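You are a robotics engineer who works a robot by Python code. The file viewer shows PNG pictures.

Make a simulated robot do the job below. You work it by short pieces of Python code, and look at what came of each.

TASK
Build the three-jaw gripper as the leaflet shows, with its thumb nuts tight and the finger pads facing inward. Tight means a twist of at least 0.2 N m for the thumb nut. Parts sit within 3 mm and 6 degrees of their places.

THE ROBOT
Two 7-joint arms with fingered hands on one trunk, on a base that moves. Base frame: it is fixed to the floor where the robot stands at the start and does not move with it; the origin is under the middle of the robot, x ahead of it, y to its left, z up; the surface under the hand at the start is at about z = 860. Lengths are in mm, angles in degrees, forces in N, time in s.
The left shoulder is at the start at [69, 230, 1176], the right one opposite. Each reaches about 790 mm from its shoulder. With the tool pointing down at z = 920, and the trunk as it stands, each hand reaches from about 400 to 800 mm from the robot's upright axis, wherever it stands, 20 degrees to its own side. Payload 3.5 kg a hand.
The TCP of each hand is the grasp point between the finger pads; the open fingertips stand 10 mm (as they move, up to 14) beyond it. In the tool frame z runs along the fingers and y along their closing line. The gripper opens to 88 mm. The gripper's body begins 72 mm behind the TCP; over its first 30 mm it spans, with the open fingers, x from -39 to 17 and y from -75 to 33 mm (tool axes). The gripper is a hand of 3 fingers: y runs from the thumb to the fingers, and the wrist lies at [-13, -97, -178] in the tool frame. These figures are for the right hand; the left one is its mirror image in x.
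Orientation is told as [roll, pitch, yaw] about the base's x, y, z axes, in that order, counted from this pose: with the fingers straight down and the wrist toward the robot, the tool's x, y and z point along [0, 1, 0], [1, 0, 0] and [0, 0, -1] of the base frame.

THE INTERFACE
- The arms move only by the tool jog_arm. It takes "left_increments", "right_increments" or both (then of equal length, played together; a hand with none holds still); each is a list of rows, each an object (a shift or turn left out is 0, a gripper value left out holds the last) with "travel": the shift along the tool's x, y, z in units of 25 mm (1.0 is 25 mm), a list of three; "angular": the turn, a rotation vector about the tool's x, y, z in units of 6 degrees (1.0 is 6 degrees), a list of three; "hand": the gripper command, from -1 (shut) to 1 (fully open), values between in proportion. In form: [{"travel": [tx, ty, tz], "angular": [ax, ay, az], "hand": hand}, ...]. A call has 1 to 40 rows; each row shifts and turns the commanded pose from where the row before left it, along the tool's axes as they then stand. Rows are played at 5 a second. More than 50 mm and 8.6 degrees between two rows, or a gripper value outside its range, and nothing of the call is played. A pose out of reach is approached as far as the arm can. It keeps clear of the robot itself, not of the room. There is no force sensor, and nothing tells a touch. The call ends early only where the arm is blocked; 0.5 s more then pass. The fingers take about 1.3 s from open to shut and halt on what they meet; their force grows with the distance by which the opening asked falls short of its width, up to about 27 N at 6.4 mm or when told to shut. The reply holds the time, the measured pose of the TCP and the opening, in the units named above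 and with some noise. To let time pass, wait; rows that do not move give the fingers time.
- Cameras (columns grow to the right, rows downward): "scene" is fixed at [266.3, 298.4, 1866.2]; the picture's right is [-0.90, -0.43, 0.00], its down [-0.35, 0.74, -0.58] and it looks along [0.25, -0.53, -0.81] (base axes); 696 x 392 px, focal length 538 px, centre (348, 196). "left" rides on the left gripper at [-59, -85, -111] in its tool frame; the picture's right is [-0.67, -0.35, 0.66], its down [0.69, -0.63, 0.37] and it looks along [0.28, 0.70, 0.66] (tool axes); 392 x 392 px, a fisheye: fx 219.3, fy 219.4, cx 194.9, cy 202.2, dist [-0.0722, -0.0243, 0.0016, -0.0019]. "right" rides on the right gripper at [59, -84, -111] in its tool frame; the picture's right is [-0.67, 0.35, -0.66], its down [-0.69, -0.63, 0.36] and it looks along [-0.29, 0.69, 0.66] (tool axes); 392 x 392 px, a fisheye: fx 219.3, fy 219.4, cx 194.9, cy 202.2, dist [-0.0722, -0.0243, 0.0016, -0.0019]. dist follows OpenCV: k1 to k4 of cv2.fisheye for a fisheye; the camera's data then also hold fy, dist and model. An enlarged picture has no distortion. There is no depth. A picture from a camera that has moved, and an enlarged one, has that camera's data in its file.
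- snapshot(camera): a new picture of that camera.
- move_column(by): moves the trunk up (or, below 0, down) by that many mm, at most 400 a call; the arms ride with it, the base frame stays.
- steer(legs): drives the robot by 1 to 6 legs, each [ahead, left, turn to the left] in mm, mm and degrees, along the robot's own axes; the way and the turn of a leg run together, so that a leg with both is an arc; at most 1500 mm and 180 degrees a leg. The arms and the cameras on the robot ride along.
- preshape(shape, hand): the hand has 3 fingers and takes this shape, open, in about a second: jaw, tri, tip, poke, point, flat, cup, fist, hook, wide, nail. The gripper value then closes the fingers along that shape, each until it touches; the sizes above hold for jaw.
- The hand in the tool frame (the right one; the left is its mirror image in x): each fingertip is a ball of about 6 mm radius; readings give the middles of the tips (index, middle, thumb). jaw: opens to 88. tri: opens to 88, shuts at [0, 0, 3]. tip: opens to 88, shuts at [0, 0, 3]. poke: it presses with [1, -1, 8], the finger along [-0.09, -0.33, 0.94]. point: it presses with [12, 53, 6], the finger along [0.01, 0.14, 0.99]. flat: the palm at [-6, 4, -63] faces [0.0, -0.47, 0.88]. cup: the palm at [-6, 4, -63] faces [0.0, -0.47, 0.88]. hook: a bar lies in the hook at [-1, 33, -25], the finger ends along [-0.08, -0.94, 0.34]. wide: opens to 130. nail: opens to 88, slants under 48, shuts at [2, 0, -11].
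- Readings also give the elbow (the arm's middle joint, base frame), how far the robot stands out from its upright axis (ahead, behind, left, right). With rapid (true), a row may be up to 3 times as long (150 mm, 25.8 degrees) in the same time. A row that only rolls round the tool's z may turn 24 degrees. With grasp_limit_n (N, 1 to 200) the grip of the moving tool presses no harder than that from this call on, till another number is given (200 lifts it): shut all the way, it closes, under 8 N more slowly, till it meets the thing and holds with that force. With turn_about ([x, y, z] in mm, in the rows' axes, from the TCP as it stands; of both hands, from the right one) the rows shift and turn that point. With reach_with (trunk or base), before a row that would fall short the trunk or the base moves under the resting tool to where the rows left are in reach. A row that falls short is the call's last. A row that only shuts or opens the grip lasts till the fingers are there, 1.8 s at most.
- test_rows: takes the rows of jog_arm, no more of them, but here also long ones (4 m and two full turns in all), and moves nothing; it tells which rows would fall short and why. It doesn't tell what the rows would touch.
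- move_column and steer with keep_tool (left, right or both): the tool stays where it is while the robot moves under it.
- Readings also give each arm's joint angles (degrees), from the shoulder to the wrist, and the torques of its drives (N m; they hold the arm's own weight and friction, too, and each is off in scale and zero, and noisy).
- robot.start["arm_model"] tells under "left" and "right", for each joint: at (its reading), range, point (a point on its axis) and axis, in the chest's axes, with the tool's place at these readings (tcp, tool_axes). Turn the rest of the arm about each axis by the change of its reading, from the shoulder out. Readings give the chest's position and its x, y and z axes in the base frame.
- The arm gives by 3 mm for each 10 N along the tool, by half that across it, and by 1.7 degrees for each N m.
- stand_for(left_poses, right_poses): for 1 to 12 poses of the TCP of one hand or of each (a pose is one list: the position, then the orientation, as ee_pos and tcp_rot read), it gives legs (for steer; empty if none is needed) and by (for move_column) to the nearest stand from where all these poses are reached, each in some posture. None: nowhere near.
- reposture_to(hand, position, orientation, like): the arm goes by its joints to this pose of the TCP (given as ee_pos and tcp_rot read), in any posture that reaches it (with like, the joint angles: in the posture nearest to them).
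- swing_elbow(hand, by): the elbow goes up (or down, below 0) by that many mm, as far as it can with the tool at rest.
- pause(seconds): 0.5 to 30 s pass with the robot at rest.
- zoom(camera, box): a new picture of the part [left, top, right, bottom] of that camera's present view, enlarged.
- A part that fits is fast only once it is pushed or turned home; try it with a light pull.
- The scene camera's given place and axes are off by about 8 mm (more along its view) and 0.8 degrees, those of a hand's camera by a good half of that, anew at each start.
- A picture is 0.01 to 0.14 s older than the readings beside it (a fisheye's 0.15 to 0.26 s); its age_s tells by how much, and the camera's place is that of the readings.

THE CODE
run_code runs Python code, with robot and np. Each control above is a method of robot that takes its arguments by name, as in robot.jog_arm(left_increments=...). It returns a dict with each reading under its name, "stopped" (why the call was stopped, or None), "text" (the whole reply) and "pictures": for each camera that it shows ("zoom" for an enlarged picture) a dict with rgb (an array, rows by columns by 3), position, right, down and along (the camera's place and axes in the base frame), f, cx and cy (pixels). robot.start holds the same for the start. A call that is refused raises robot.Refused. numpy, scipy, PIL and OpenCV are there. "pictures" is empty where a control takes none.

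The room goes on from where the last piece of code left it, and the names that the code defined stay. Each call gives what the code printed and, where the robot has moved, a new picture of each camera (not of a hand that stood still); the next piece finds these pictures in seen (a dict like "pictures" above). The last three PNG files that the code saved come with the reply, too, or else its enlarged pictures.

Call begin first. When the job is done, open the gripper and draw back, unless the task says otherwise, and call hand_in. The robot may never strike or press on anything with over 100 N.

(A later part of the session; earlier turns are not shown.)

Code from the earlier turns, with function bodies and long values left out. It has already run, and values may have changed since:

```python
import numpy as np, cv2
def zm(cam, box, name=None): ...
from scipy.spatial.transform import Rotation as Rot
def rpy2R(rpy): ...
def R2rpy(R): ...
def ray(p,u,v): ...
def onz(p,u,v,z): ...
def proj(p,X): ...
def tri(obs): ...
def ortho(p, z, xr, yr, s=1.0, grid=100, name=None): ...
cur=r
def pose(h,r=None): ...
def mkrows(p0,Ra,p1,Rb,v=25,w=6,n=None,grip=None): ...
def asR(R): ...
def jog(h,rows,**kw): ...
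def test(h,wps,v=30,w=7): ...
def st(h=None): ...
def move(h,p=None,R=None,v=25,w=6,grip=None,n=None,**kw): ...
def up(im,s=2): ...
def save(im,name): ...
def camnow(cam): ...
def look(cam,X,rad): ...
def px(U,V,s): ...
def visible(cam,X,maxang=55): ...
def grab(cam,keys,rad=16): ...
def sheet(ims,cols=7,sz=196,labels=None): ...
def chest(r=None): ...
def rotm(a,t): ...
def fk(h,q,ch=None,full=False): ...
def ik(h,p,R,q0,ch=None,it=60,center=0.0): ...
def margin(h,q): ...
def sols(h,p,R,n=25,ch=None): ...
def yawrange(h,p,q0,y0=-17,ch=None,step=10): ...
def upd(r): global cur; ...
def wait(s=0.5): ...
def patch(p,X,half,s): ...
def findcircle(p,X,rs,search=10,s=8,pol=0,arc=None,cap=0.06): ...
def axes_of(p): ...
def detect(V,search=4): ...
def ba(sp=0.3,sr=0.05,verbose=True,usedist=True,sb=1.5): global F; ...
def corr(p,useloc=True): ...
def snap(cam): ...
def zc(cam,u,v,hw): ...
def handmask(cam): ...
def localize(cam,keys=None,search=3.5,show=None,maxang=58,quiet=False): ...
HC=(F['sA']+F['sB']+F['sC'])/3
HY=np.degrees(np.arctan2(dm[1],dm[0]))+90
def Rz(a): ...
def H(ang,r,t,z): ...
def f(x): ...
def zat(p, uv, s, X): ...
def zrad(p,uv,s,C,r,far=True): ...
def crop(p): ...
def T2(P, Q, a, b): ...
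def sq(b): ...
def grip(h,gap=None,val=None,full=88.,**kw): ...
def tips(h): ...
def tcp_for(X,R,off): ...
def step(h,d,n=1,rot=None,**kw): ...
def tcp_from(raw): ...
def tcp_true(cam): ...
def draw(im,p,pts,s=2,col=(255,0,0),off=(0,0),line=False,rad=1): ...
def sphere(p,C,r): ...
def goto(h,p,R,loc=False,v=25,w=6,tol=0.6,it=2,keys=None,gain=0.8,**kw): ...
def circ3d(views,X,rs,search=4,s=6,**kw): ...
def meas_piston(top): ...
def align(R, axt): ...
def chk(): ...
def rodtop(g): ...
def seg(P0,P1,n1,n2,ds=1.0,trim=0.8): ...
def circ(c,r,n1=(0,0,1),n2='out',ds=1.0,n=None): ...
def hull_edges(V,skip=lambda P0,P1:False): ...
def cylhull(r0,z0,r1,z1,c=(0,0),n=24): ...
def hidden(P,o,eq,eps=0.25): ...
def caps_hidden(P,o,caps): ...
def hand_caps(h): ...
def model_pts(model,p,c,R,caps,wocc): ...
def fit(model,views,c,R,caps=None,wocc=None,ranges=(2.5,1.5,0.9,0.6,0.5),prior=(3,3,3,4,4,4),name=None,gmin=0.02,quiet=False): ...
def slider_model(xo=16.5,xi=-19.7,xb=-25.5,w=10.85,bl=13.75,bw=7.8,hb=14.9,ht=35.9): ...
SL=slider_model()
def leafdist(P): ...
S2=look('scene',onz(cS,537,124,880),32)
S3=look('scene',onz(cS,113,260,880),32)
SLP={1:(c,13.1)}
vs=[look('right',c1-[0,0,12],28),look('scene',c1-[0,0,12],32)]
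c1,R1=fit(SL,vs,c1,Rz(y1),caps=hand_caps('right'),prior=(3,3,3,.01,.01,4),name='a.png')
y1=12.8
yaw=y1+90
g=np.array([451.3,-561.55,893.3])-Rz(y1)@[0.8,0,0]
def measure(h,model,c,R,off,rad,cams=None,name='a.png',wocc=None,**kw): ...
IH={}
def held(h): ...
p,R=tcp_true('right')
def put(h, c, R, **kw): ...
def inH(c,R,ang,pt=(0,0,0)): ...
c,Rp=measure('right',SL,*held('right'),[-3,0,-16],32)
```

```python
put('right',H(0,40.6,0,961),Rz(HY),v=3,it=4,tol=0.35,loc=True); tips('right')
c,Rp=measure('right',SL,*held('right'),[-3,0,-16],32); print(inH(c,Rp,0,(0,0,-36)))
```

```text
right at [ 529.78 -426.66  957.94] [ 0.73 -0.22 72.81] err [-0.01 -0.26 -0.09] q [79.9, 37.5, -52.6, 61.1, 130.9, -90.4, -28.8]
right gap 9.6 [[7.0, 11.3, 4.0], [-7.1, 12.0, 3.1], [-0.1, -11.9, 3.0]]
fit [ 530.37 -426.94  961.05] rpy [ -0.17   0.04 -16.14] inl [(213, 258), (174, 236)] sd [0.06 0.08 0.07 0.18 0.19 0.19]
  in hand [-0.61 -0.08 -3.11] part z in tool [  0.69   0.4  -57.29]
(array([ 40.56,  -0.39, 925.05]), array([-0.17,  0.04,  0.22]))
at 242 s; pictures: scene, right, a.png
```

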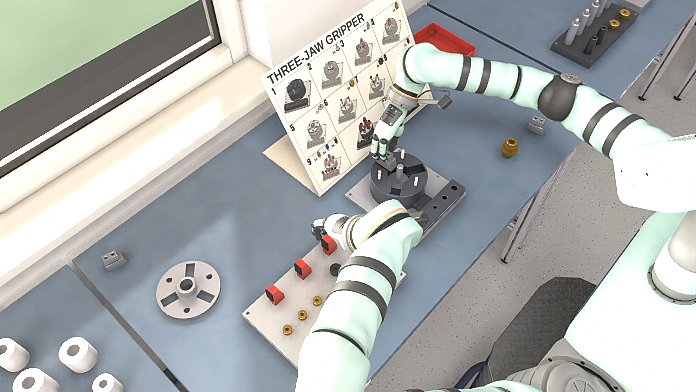

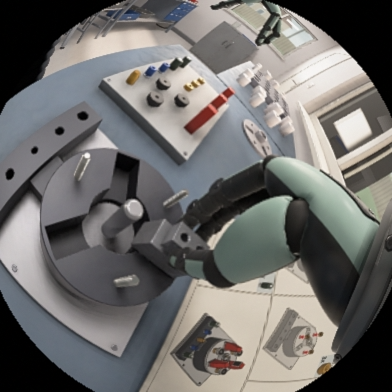

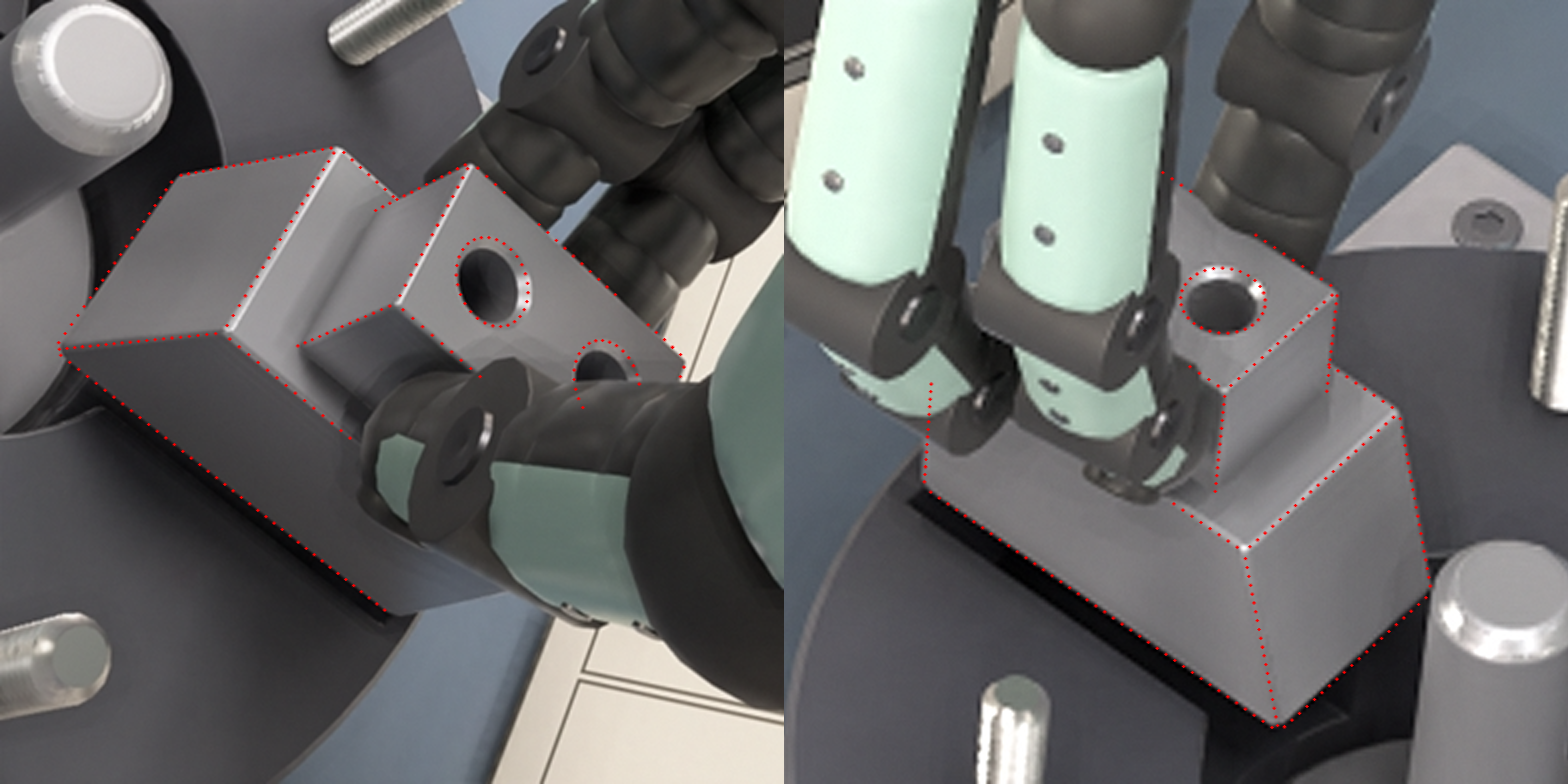

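```python
below=lambda z: (lambda W,o: W[:,2]<z)
step('right',Rz(HY)@[0,0.35,-6],n=4); wait(); localize('right',quiet=True); tips('right')
c,Rp=measure('right',SL,*held('right'),[-3,0,-16],32,wocc=below(922.8)); print(inH(c,Rp,0,(0,0,-36)))
```

```text
right gap 9.6 [[7.0, 11.3, 4.0], [-7.1, 12.0, 3.1], [-0.1, -11.9, 3.0]]
fit [ 530.57 -426.41  954.67] rpy [ -0.39   0.39 -16.73] inl [(156, 190), (121, 163)] sd [0.08 0.09 0.12 0.3  0.27 0.32]
  in hand [-0.62 -0.17 -3.14] part z in tool [  0.36   0.62 -57.3 ]
(array([ 40.37,   0.05, 918.67]), array([-0.39,  0.39, -0.37]))
at 244 s; pictures: scene, right, a.png
```

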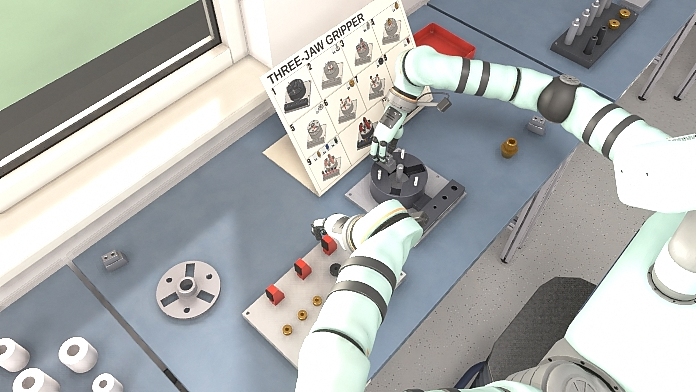

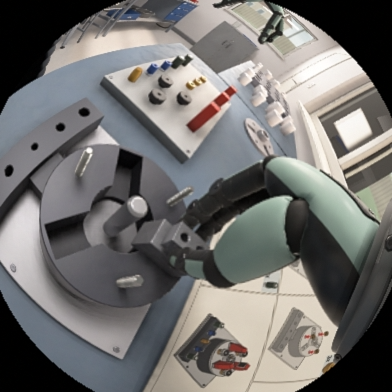

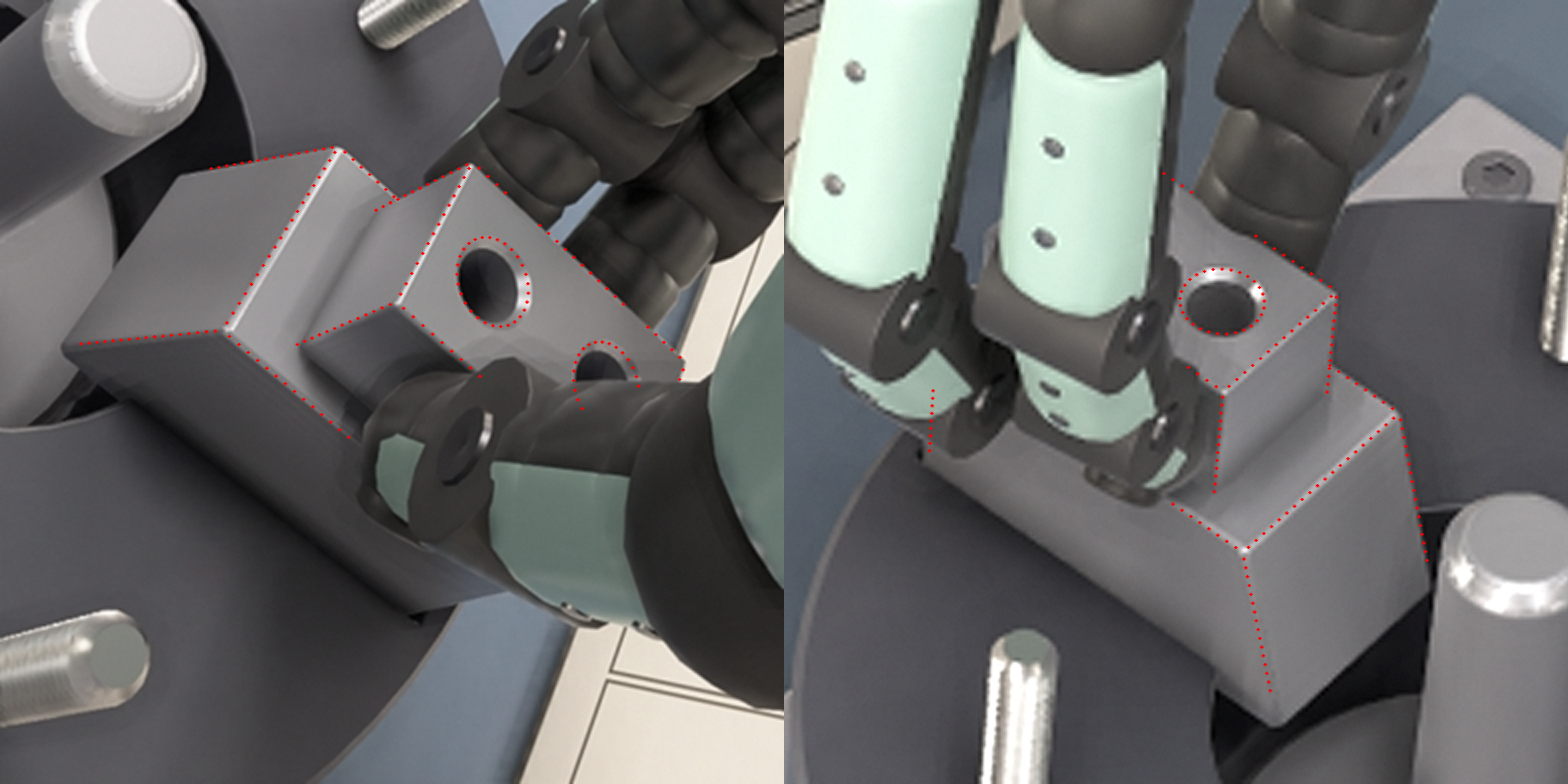

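```python
step('right',Rz(HY)@[0.6,0,-11],n=5); wait(); localize('right',quiet=True)
c,Rp=measure('right',SL,*held('right'),[-3,0,-10],30,wocc=below(921),name=None,prior=(3,3,3,1,1,2)); print(inH(c,Rp,0,(0,0,-36)))
v,_=inH(c,Rp,0)
step('right',Rz(HY)@[41.3-v[0],-v[1],936.3-v[2]],n=4); wait(); localize('right',quiet=True); tips('right')
c,Rp=measure('right',SL,*held('right'),[-3,0,-10],30,wocc=below(920),prior=(3,3,3,1,1,2)); print(inH(c,Rp,0,(0,0,-36)))
```

```text
fit [ 531.65 -426.75  945.04] rpy [ -0.5    1.63 -16.22] inl [(136, 175), (114, 143)] sd [0.07 0.09 0.11 0.42 0.33 0.33]
  in hand [-0.61 -0.05 -3.  ] part z in tool [ -0.86   0.73 -57.29]
(array([ 40.73,  -0.05, 909.06]), array([-0.5 ,  1.63,  0.15]))
right gap 9.5 [[7.0, 11.3, 4.0], [-7.1, 12.0, 3.1], [-0.1, -11.9, 3.0]]
fit [ 530.14 -426.29  936.46] rpy [ -0.35   0.8  -16.54] inl [(127, 166), (99, 126)] sd [0.08 0.09 0.11 0.47 0.37 0.36]
  in hand [-0.67 -0.08 -3.43] part z in tool [ -0.07   0.6  -57.3 ]
(array([ 39.67,   0.06, 900.47]), array([-0.35,  0.8 , -0.18]))
at 247 s; pictures: scene, right, a.png
```

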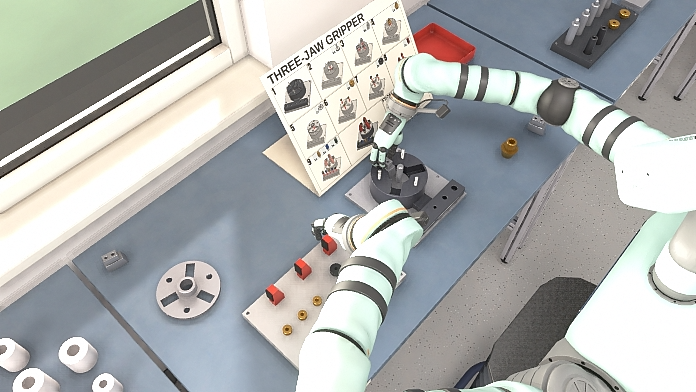

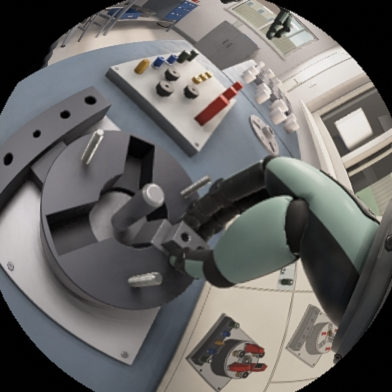

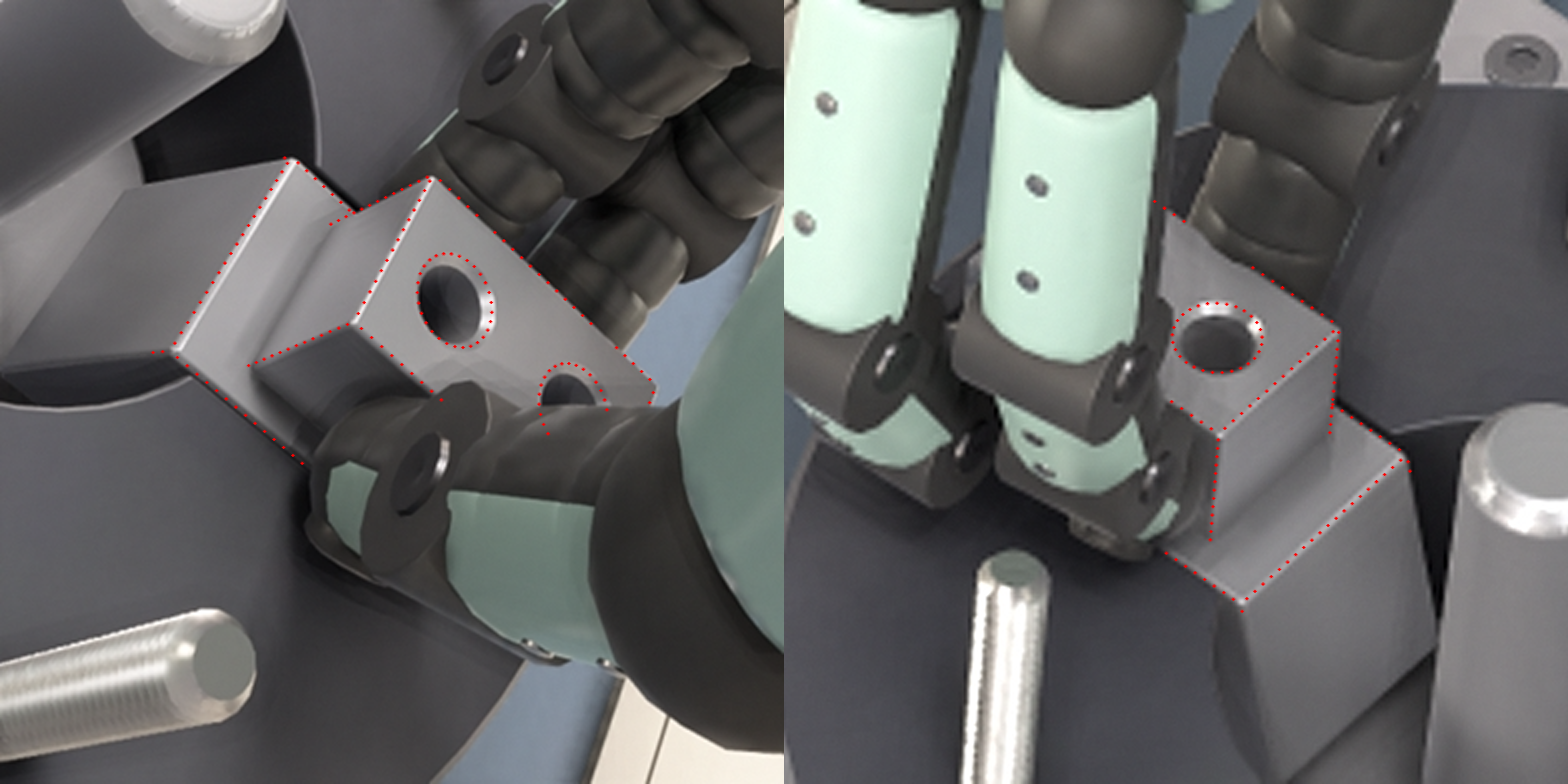

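```python
step('right',Rz(HY)@[1.6,0,0.2],n=2); wait(); localize('right',quiet=True)
c,Rp=measure('right',SL,*held('right'),[-3,0,-10],30,wocc=below(920),name=None,prior=(3,3,3,1,1,2)); print(inH(c,Rp,0))
grip('right',25); step('right',[0,0,45],n=4); wait(); localize('right',quiet=True)
def seeslider(h,ang,name='a.png',cams=None):
    c=H(ang,41.3,0,936.4); vs=[look(k,c-[0,0,8],30) for k in (cams or [h,'scene'])]
    c,R=fit(SL,vs,c,Rz(HY+ang),caps=hand_caps(h),wocc=below(920),prior=(3,3,3,1,1,2),name=name); print('slider',ang,inH(c,R,ang)); return c,R
seeslider('right',0)
```

```text
fit [ 530.94 -426.97  936.51] rpy [ -0.16   0.65 -16.56] inl [(117, 164), (98, 127)] sd [0.08 0.09 0.11 0.45 0.36 0.37]
  in hand [-0.43  0.04 -3.53] part z in tool [  0.11   0.42 -57.3 ]
(array([ 41.13,  -0.14, 936.51]), array([-0.16,  0.65, -0.2 ]))
right gap 29.5 [[6.8, 18.5, 3.1], [-6.7, 17.7, 3.2], [0.4, -21.0, 2.8]]
fit [ 530.89 -426.81  936.74] rpy [ -0.34  -0.06 -16.1 ] inl [(151, 203), (135, 210)] sd [0.06 0.07 0.09 0.41 0.32 0.27]
slider 0 (array([ 41.04,  -0.01, 936.74]), array([-0.34, -0.06,  0.26]))
at 252 s; pictures: scene, right, a.png
```

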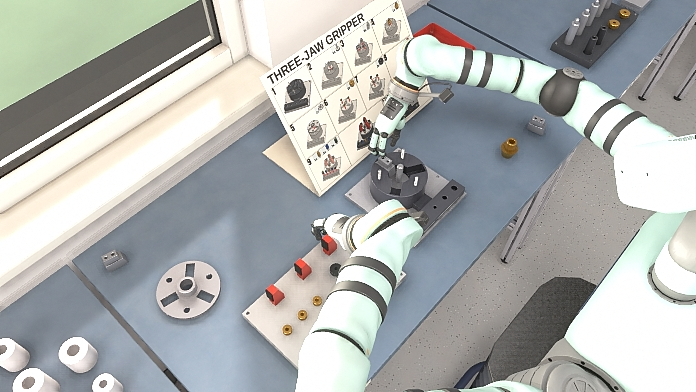

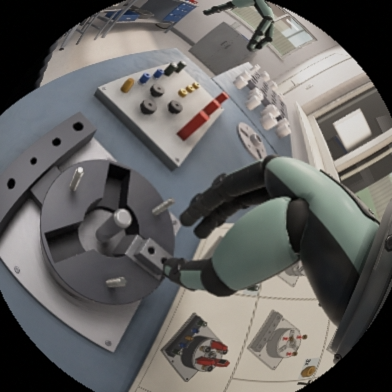

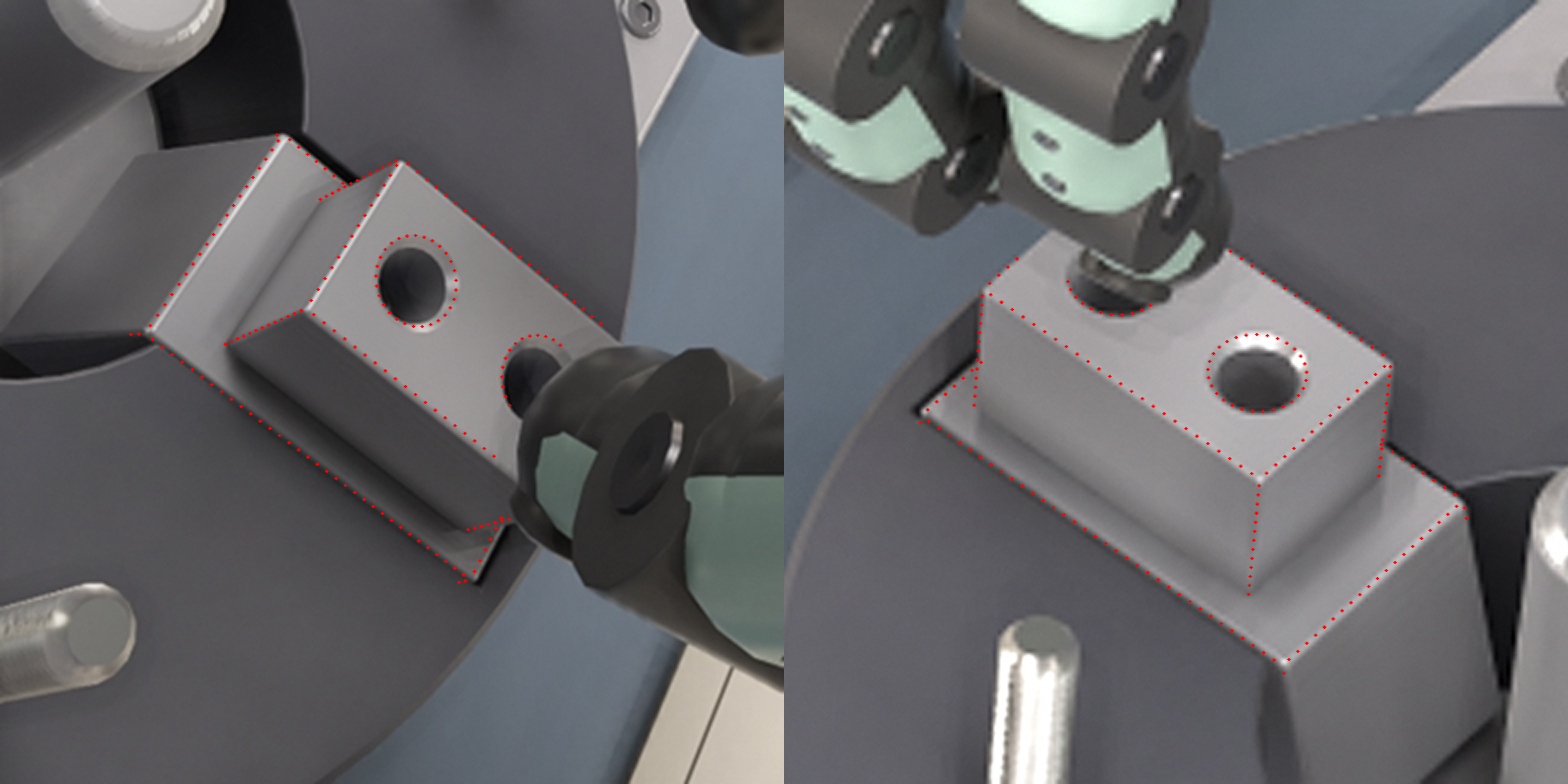

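```python
c2,y2=SLP[2]
def plan(h,wps,q0=None,ch=None):
    q=np.array(q0 if q0 is not None else cur[h+'_joint angles'],float)
    for p,R in wps:
        q,e_=ik(h,p,R,q,ch,it=60,center=0.3); pts=fk(h,q,ch,full=True)[2]; print(np.round(p),np.round(R2rpy(asR(R))),q.round(0),'err',round(e_,1),'margin',round(margin(h,q)),'elbow',pts[3].round(0))
    return q
wps=[([400,-560,1000],70),([c2[0],c2[1],960],y2+90),([c2[0],c2[1],893],y2+90),([350,-600,1000],20),(H(-120,41,0,1000),HY-30),(H(-120,41,0,933),HY-30)]
plan('right',wps)
print(test('right',wps[:3])); print(test('right',wps))
```

```text
[ 400 -560 1000] [ 0.  0. 70.] [  57.   61.  -26.   89.  139. -108.  -17.] err 0.0 margin 25 elbow [ 109. -689. 1084.]
[ 258. -740.  960.] [ 0.  0. 85.] [  40.   82.  -25.   74.  164. -125.  -55.] err 9.7 margin 0 elbow [   0. -722. 1125.]
[ 258. -740.  893.] [ 0.  0. 85.] [  33.   74.  -20.   72.  155. -123.  -60.] err 0.0 margin 9 elbow [   3. -714. 1079.]
[ 350 -600 1000] [ 0.  0. 20.] [ 36.  83. -17. 115. 110. -75.  23.] err 0.0 margin 29 elbow [  -9. -722. 1126.]
[ 462. -444. 1000.] [  0.   0. -46.] [ 103.   51.  -86.  107.  100. -109.  144.] err 0.0 margin 28 elbow [ 217. -608. 1230.]
[ 462. -444.  933.] [  0.   0. -46.] [  92.   47.  -83.  106.   90. -110.  146.] err 0.0 margin 26 elbow [ 224. -612. 1170.]
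every row is in reach
right fingertips at the last pose, as now bent (base frame): [[252.0, -722.0, 891.0], [266.0, -722.0, 892.0], [256.0, -759.0, 892.0]]
every row is in reach
right fingertips at the last pose, as now bent (base frame): [[480.0, -453.0, 929.0], [471.0, -463.0, 930.0], [450.0, -431.0, 930.0]]
at 252 s; pictures: scene
```

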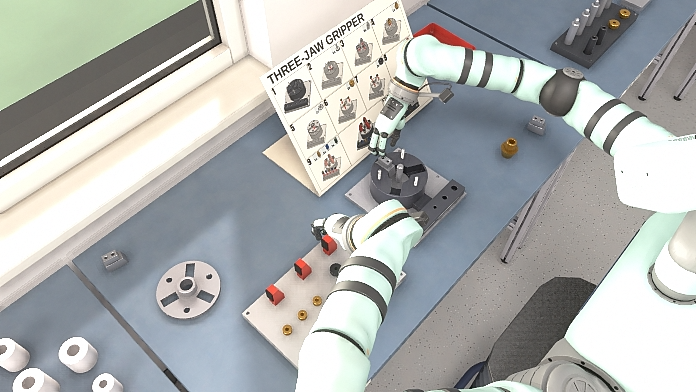

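```python
step('right',[0,0,25],n=2); grip('right',36)
goto('right',[400,-560,1000],65,it=1)
goto('right',[c2[0],c2[1],928],y2+90,it=1); wait(); 
vs=[look('right',c2-[0,0,12],30)]
c2r,R2=fit(SL,vs,c2,Rz(y2),caps=hand_caps('right'),prior=(3,3,2,.01,.01,4),ranges=(3.5,2.5,1.5,.9,.6,.5),name='a.png')
```

```text
right gap 34.5 [[6.8, 24.4, 3.9], [-6.9, 24.0, 3.3], [-0.2, -24.0, 3.2]]
right at [ 400.23 -558.8  1005.15] [ 0.25 -0.14 64.81] err [0.23 1.2  5.15] q [66.4, 71.9, -45.6, 92.2, 141.0, -88.1, -24.1]
right at [ 256.61 -740.15  926.66] [ 0.04  0.13 85.22] err [-1.27  0.04 -1.34] q [43.0, 84.9, -38.7, 74.7, 163.1, -113.1, -66.6]
fit [ 257.63 -741.15  896.66] rpy [ 0.   -0.   -4.44] inl [(277, 307)] sd [0.16 0.19 0.4  0.01 0.01 0.22]
at 259 s; pictures: scene, right, a.png
```

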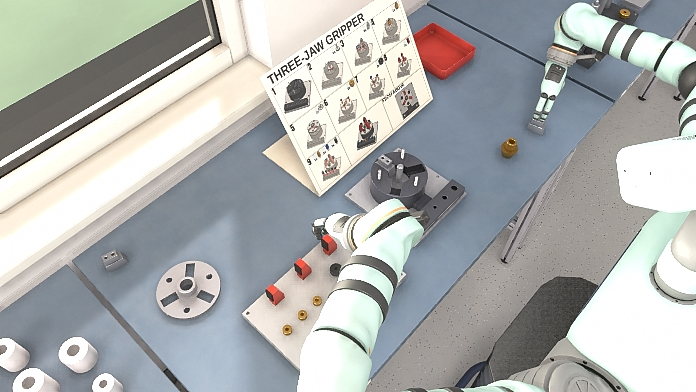

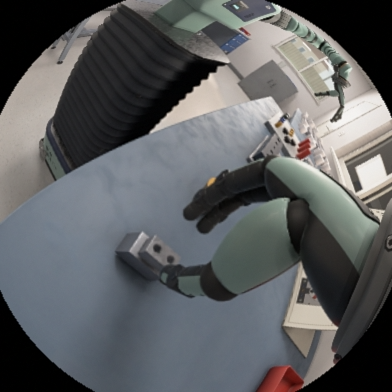

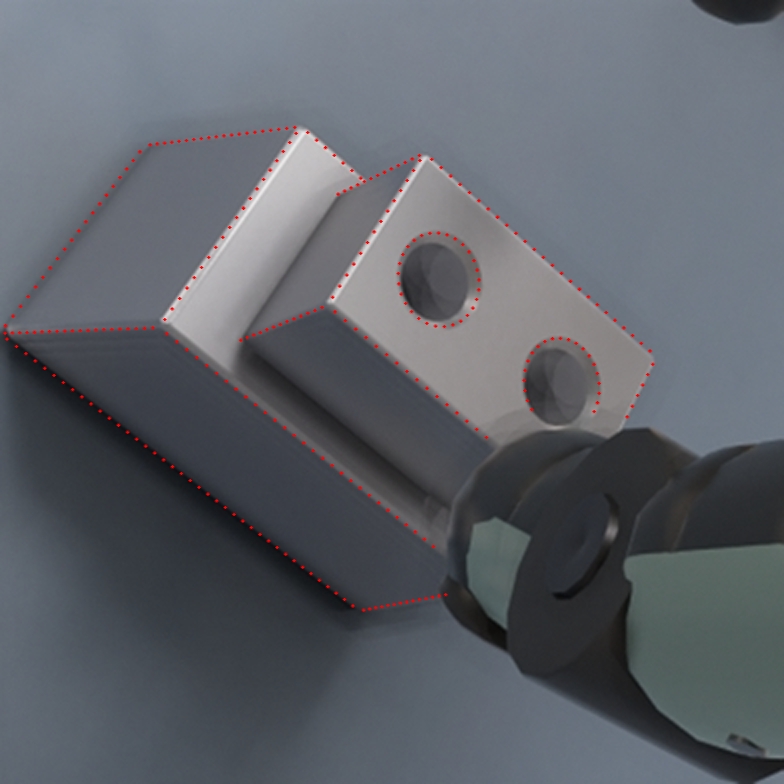

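```python
def approach(h,model,c,R,gfun,off,rad,it=3,tol=0.7,v=9,prior=(3,3,2,.01,.01,3),wocc=None,name='a.png'):
    # servo on the part itself as the hand camera sees it; gfun(c,R)->(tcp,Rtool)
    for i in range(it+1):
        g,Rg=gfun(c,R); p,Rt=tcp_true(h); e=g-p
        print('  approach err',e)
        if i==it or (i>0 and np.linalg.norm(e)<tol): break
        r=jog(h,mkrows(p,Rt,p+e*(1 if np.linalg.norm(e)>3 else 0.8),Rg if i==0 else Rt,v,6)); wait()
        if r.get('stopped'): break
        c,R=fit(model,[look(h,c+R@np.array(off,float),rad)],c,R,caps=hand_caps(h),wocc=wocc,prior=prior,ranges=(3,2,1.2,.8,.5),name=name,quiet=True)
    print('  part',c,Rot.from_matrix(R).as_euler('xyz',degrees=True),fit.info)
    return c,R
def yawof(R): return np.degrees(np.arctan2(R[1,0],R[0,0]))
c,Rp=approach('right',SL,c2r,R2,lambda c,R:(c+R@[-0.8,0,-3.0],asR(yawof(R)+90)),[-3,0,-14],32)
p0,_=tcp_true('right')
grip('right',val=-1,grasp_limit_n=15); wait(); tips('right')
step('right',[0,0,12],n=3); wait(); tips('right')
p,R=tcp_true('right'); c,Rp=measure('right',SL,c+(p-p0),Rp,[-3,0,-16],32,cams=['right'],name='b.png')
```

```text
approach err [  0.21  -0.96 -32.92]
  approach err [-0.03  1.1   0.57]
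  approach err [0.05 0.36 0.76]
  approach err [-0.29  0.71 -0.55]
  part [ 258.59 -741.17  895.88] [ 0.    0.   -4.37] [(274, 326)]
right gap 10.0 [[8.1, 10.1, 3.8], [-6.4, 11.0, 2.7], [-0.2, -12.8, 2.3]]
right gap 9.5 [[8.1, 10.1, 3.8], [-6.4, 11.0, 2.7], [-0.2, -12.8, 2.3]]
right gap 10.7 [[7.3, 10.0, 3.1], [-6.4, 11.0, 2.7], [1.6, -12.3, 1.4]]
fit [ 258.49 -741.82  909.16] rpy [-0.65 -1.57 -3.61] inl [(210, 246)] sd [0.24 0.37 0.52 0.31 0.31 0.31]
  in hand [ 0.08 -1.36 -2.42] part z in tool [  1.62   0.7  -57.27]
at 266 s; pictures: scene, right, a.png, b.png
```

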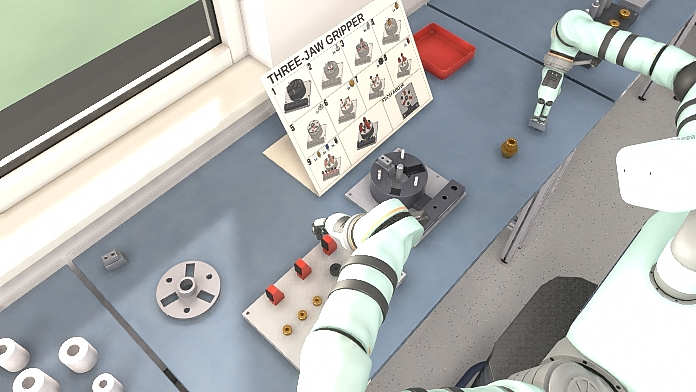

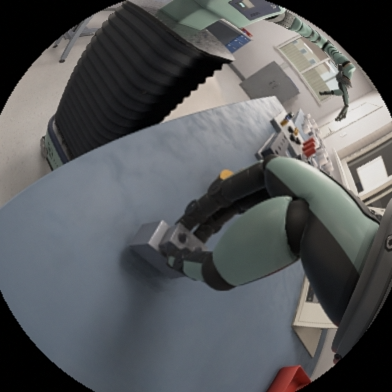

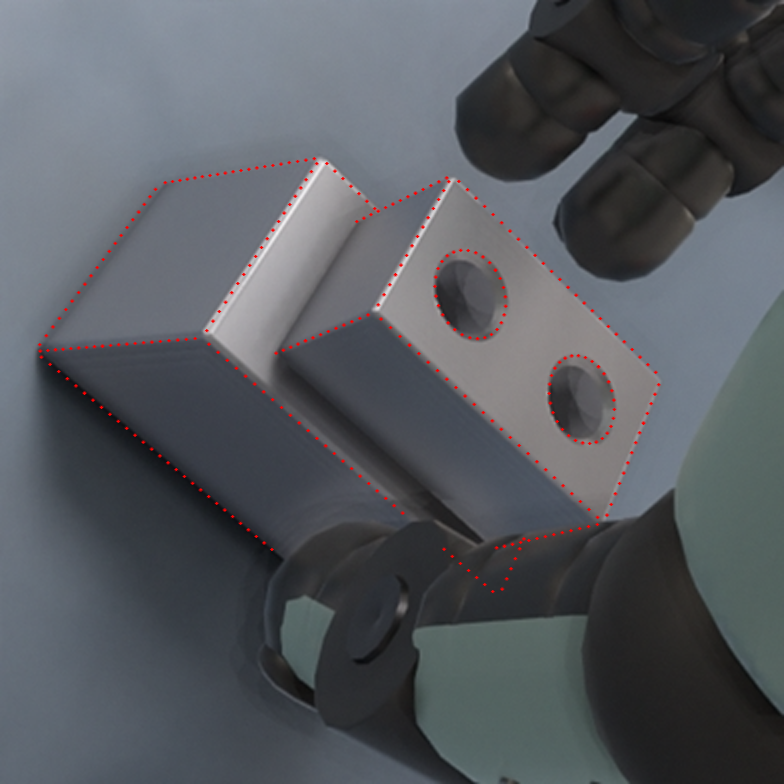

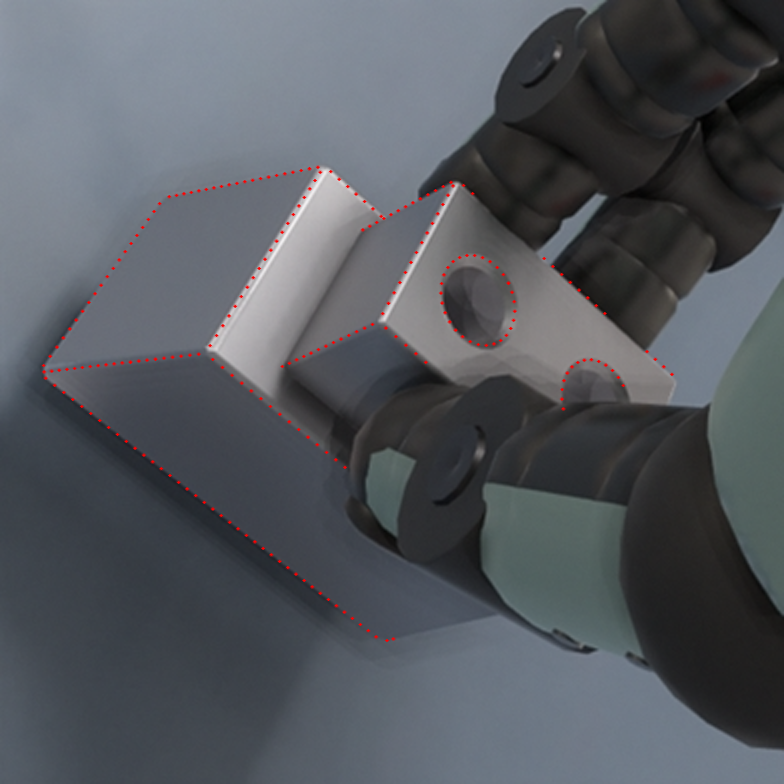

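```python
goto('left',[540,30,1080],-17,it=1)
goto('right',[270,-735,965],55,v=10,w=4,it=1); tips('right')
goto('right',[380,-560,1005],5,v=15,w=4,it=1); tips('right')
ANG=-120
put('right',H(ANG,40.6,0,1002),Rz(HY+ANG),v=12,w=4,it=1,loc=True); tips('right')
c,Rp=measure('right',SL,*held('right'),[-3,0,-16],32,name=None)
put('right',H(ANG,40.6,0,968),Rz(HY+ANG),v=8,it=1,loc=True); tips('right')
c,Rp=measure('right',SL,*held('right'),[-3,0,-16],32); print(inH(c,Rp,ANG,(0,0,-36)))
```

```text
left at [ 540.66   32.13 1080.31] [ -0.05  -0.03 -16.96] err [0.66 2.13 0.31] q [112.6, 105.7, -96.3, 120.4, 103.2, -68.1, 61.2]
right at [ 271.48 -734.73  961.34] [-0.1  -0.02 54.6 ] err [ 1.48  0.27 -3.66] q [36.2, 96.2, -35.8, 86.0, 158.5, -83.6, -54.1]
right gap 8.8 [[8.4, 9.3, 3.7], [-6.4, 11.0, 2.7], [1.1, -13.0, 3.3]]
right at [ 380.95 -564.07 1005.65] [0.1  0.17 5.44] err [ 0.95 -4.07  0.65] q [62.4, 84.9, -46.4, 120.4, 95.1, -70.6, 53.3]
right gap 8.7 [[8.4, 9.0, 2.9], [-7.4, 10.2, 4.5], [-0.8, -13.3, 2.5]]
right at [ 461.21 -443.19 1000.05] [  1.41  -1.   -47.27] err [-1.87  1.1   0.45] q [93.1, 49.0, -73.5, 107.8, 99.5, -122.1, 149.1]
right gap 8.7 [[8.5, 8.7, 2.9], [-8.1, 10.0, 4.2], [0.0, -14.1, 2.5]]
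fit [ 459.05 -442.6  1000.87] rpy [   0.13    2.85 -133.16] inl [(182, 244), (104, 233)] sd [0.12 0.36 0.43 0.33 0.21 0.25]
  in hand [-1.16 -1.88 -0.88] part z in tool [ -1.45   1.08 -57.27]
right at [ 464.15 -442.55  966.87] [ -1.1   -0.89 -50.28] err [-0.06  1.45 -0.26] q [91.9, 45.4, -77.2, 104.2, 98.5, -122.8, 152.2]
right gap 8.7 [[8.5, 8.7, 2.9], [-8.1, 10.0, 4.2], [0.0, -14.1, 2.5]]
fit [ 462.02 -442.54  966.55] rpy [  -0.19    0.78 -136.42] inl [(162, 241), (146, 227)] sd [0.1  0.3  0.36 0.27 0.21 0.22]
  in hand [-1.64 -1.37  0.33] part z in tool [ -1.87   1.13 -57.26]
(array([ 39.69,  -0.72, 930.55]), array([-0.19,  0.78, -0.06]))
at 281 s; pictures: scene, right, left, a.png
```

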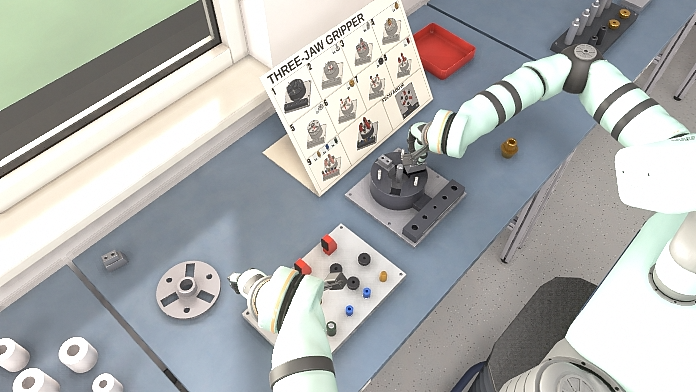

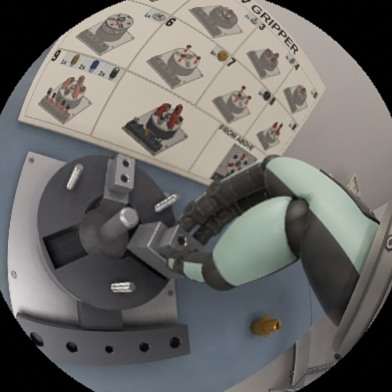

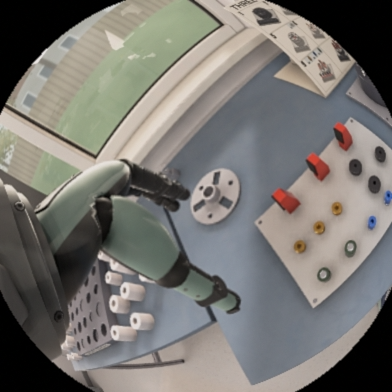

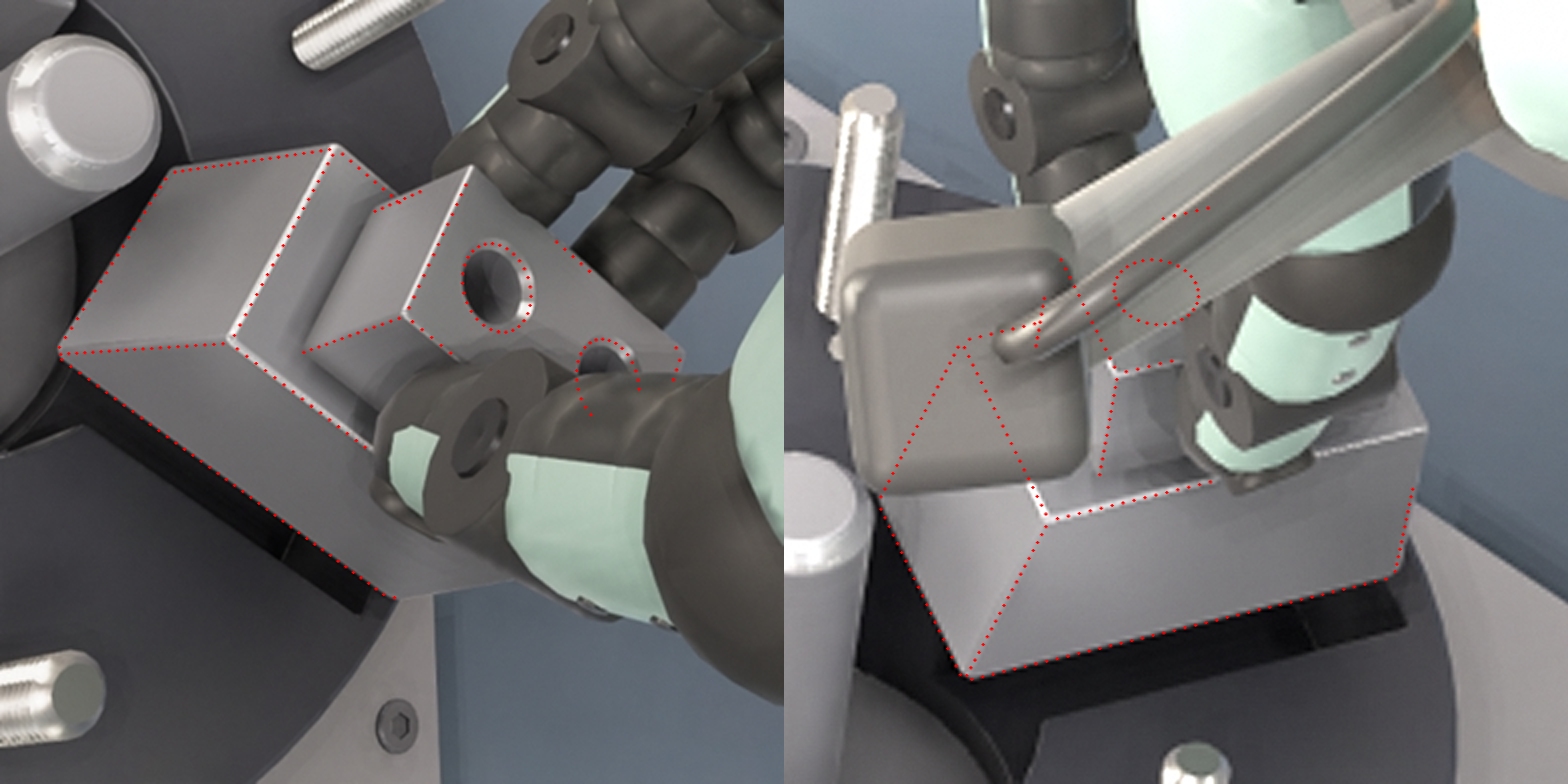

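```python
put('right',H(ANG,40.6,0,961),Rz(HY+ANG),v=4,it=3,tol=0.4,loc=True); tips('right')
c,Rp=measure('right',SL,*held('right'),[-3,0,-16],32); print(inH(c,Rp,ANG,(0,0,-36)))
```

```text
right at [ 463.96 -442.71  960.7 ] [ -2.16  -1.13 -50.26] err [-0.31  0.55 -0.6 ] q [91.8, 44.7, -78.0, 103.5, 98.4, -123.1, 152.3]
right gap 8.7 [[8.5, 8.7, 2.9], [-8.1, 10.0, 4.2], [0.0, -14.1, 2.5]]
fit [ 461.91 -442.67  960.46] rpy [  -0.08   -0.04 -136.23] inl [(167, 241), (120, 224)] sd [0.1  0.32 0.37 0.29 0.23 0.22]
  in hand [-1.54 -1.35  0.28] part z in tool [ -2.12   1.21 -57.25]
(array([ 40.38,  -0.63, 924.46]), array([-0.08, -0.04,  0.13]))
at 284 s; pictures: scene, right, a.png
```

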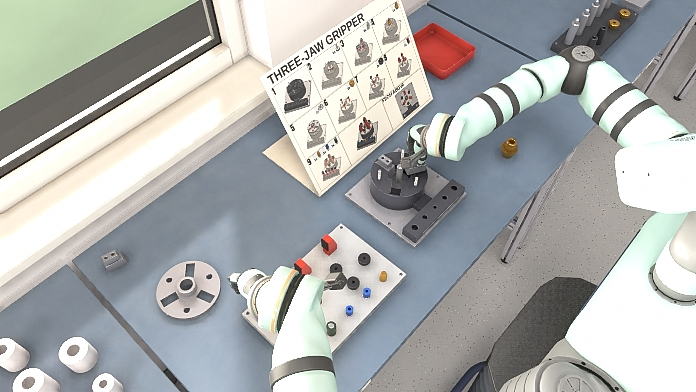

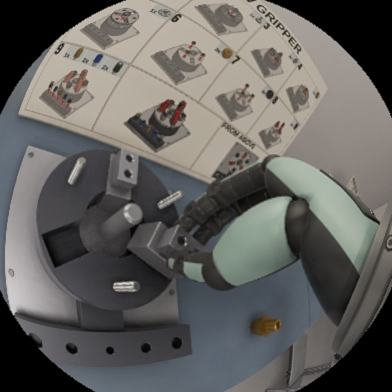

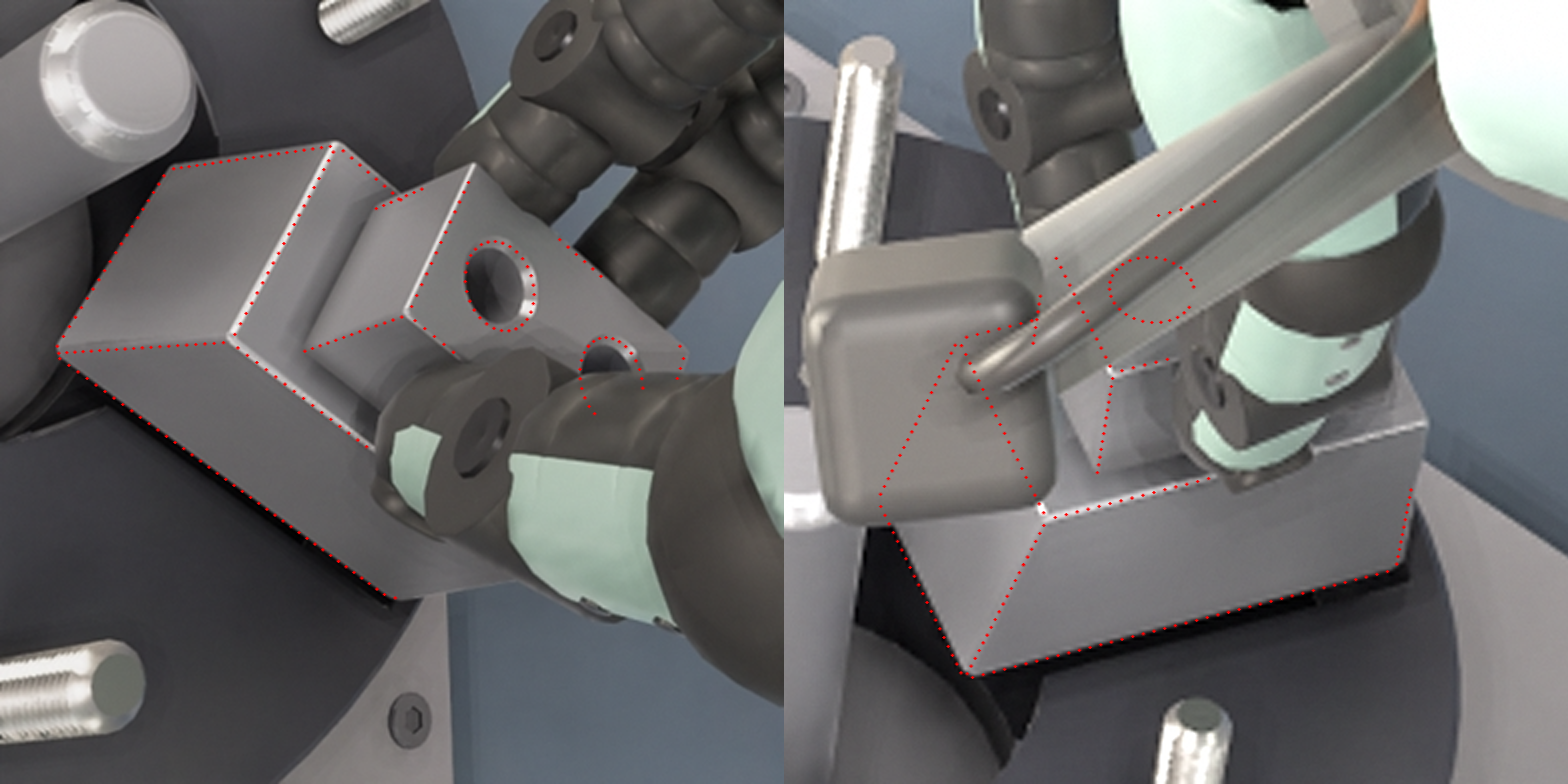

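```python
step('right',Rz(HY+ANG)@[0,0.8,-1],n=1); step('right',[0,0,-4.5],n=3); wait(); localize('right',quiet=True); tips('right')
print(tcp_true('right')[0])
c,Rp=measure('right',SL,*held('right'),[-3,0,-16],32,wocc=below(922.5)); print(inH(c,Rp,ANG,(0,0,-36)))
```

```text
right gap 8.7 [[8.5, 8.7, 2.9], [-8.1, 10.0, 4.2], [0.0, -14.1, 2.5]]
[ 465.71 -443.67  954.54]
fit [ 463.8  -442.96  955.31] rpy [   0.21   -0.25 -134.79] inl [(140, 182), (49, 161)] sd [0.12 0.49 0.56 0.66 0.3  0.43]
  in hand [-1.04 -1.76 -0.76] part z in tool [ -1.91   0.87 -57.26]
(array([ 39.33,   1.07, 919.31]), array([ 0.21, -0.25,  1.58]))
at 286 s; pictures: scene, right, a.png
```

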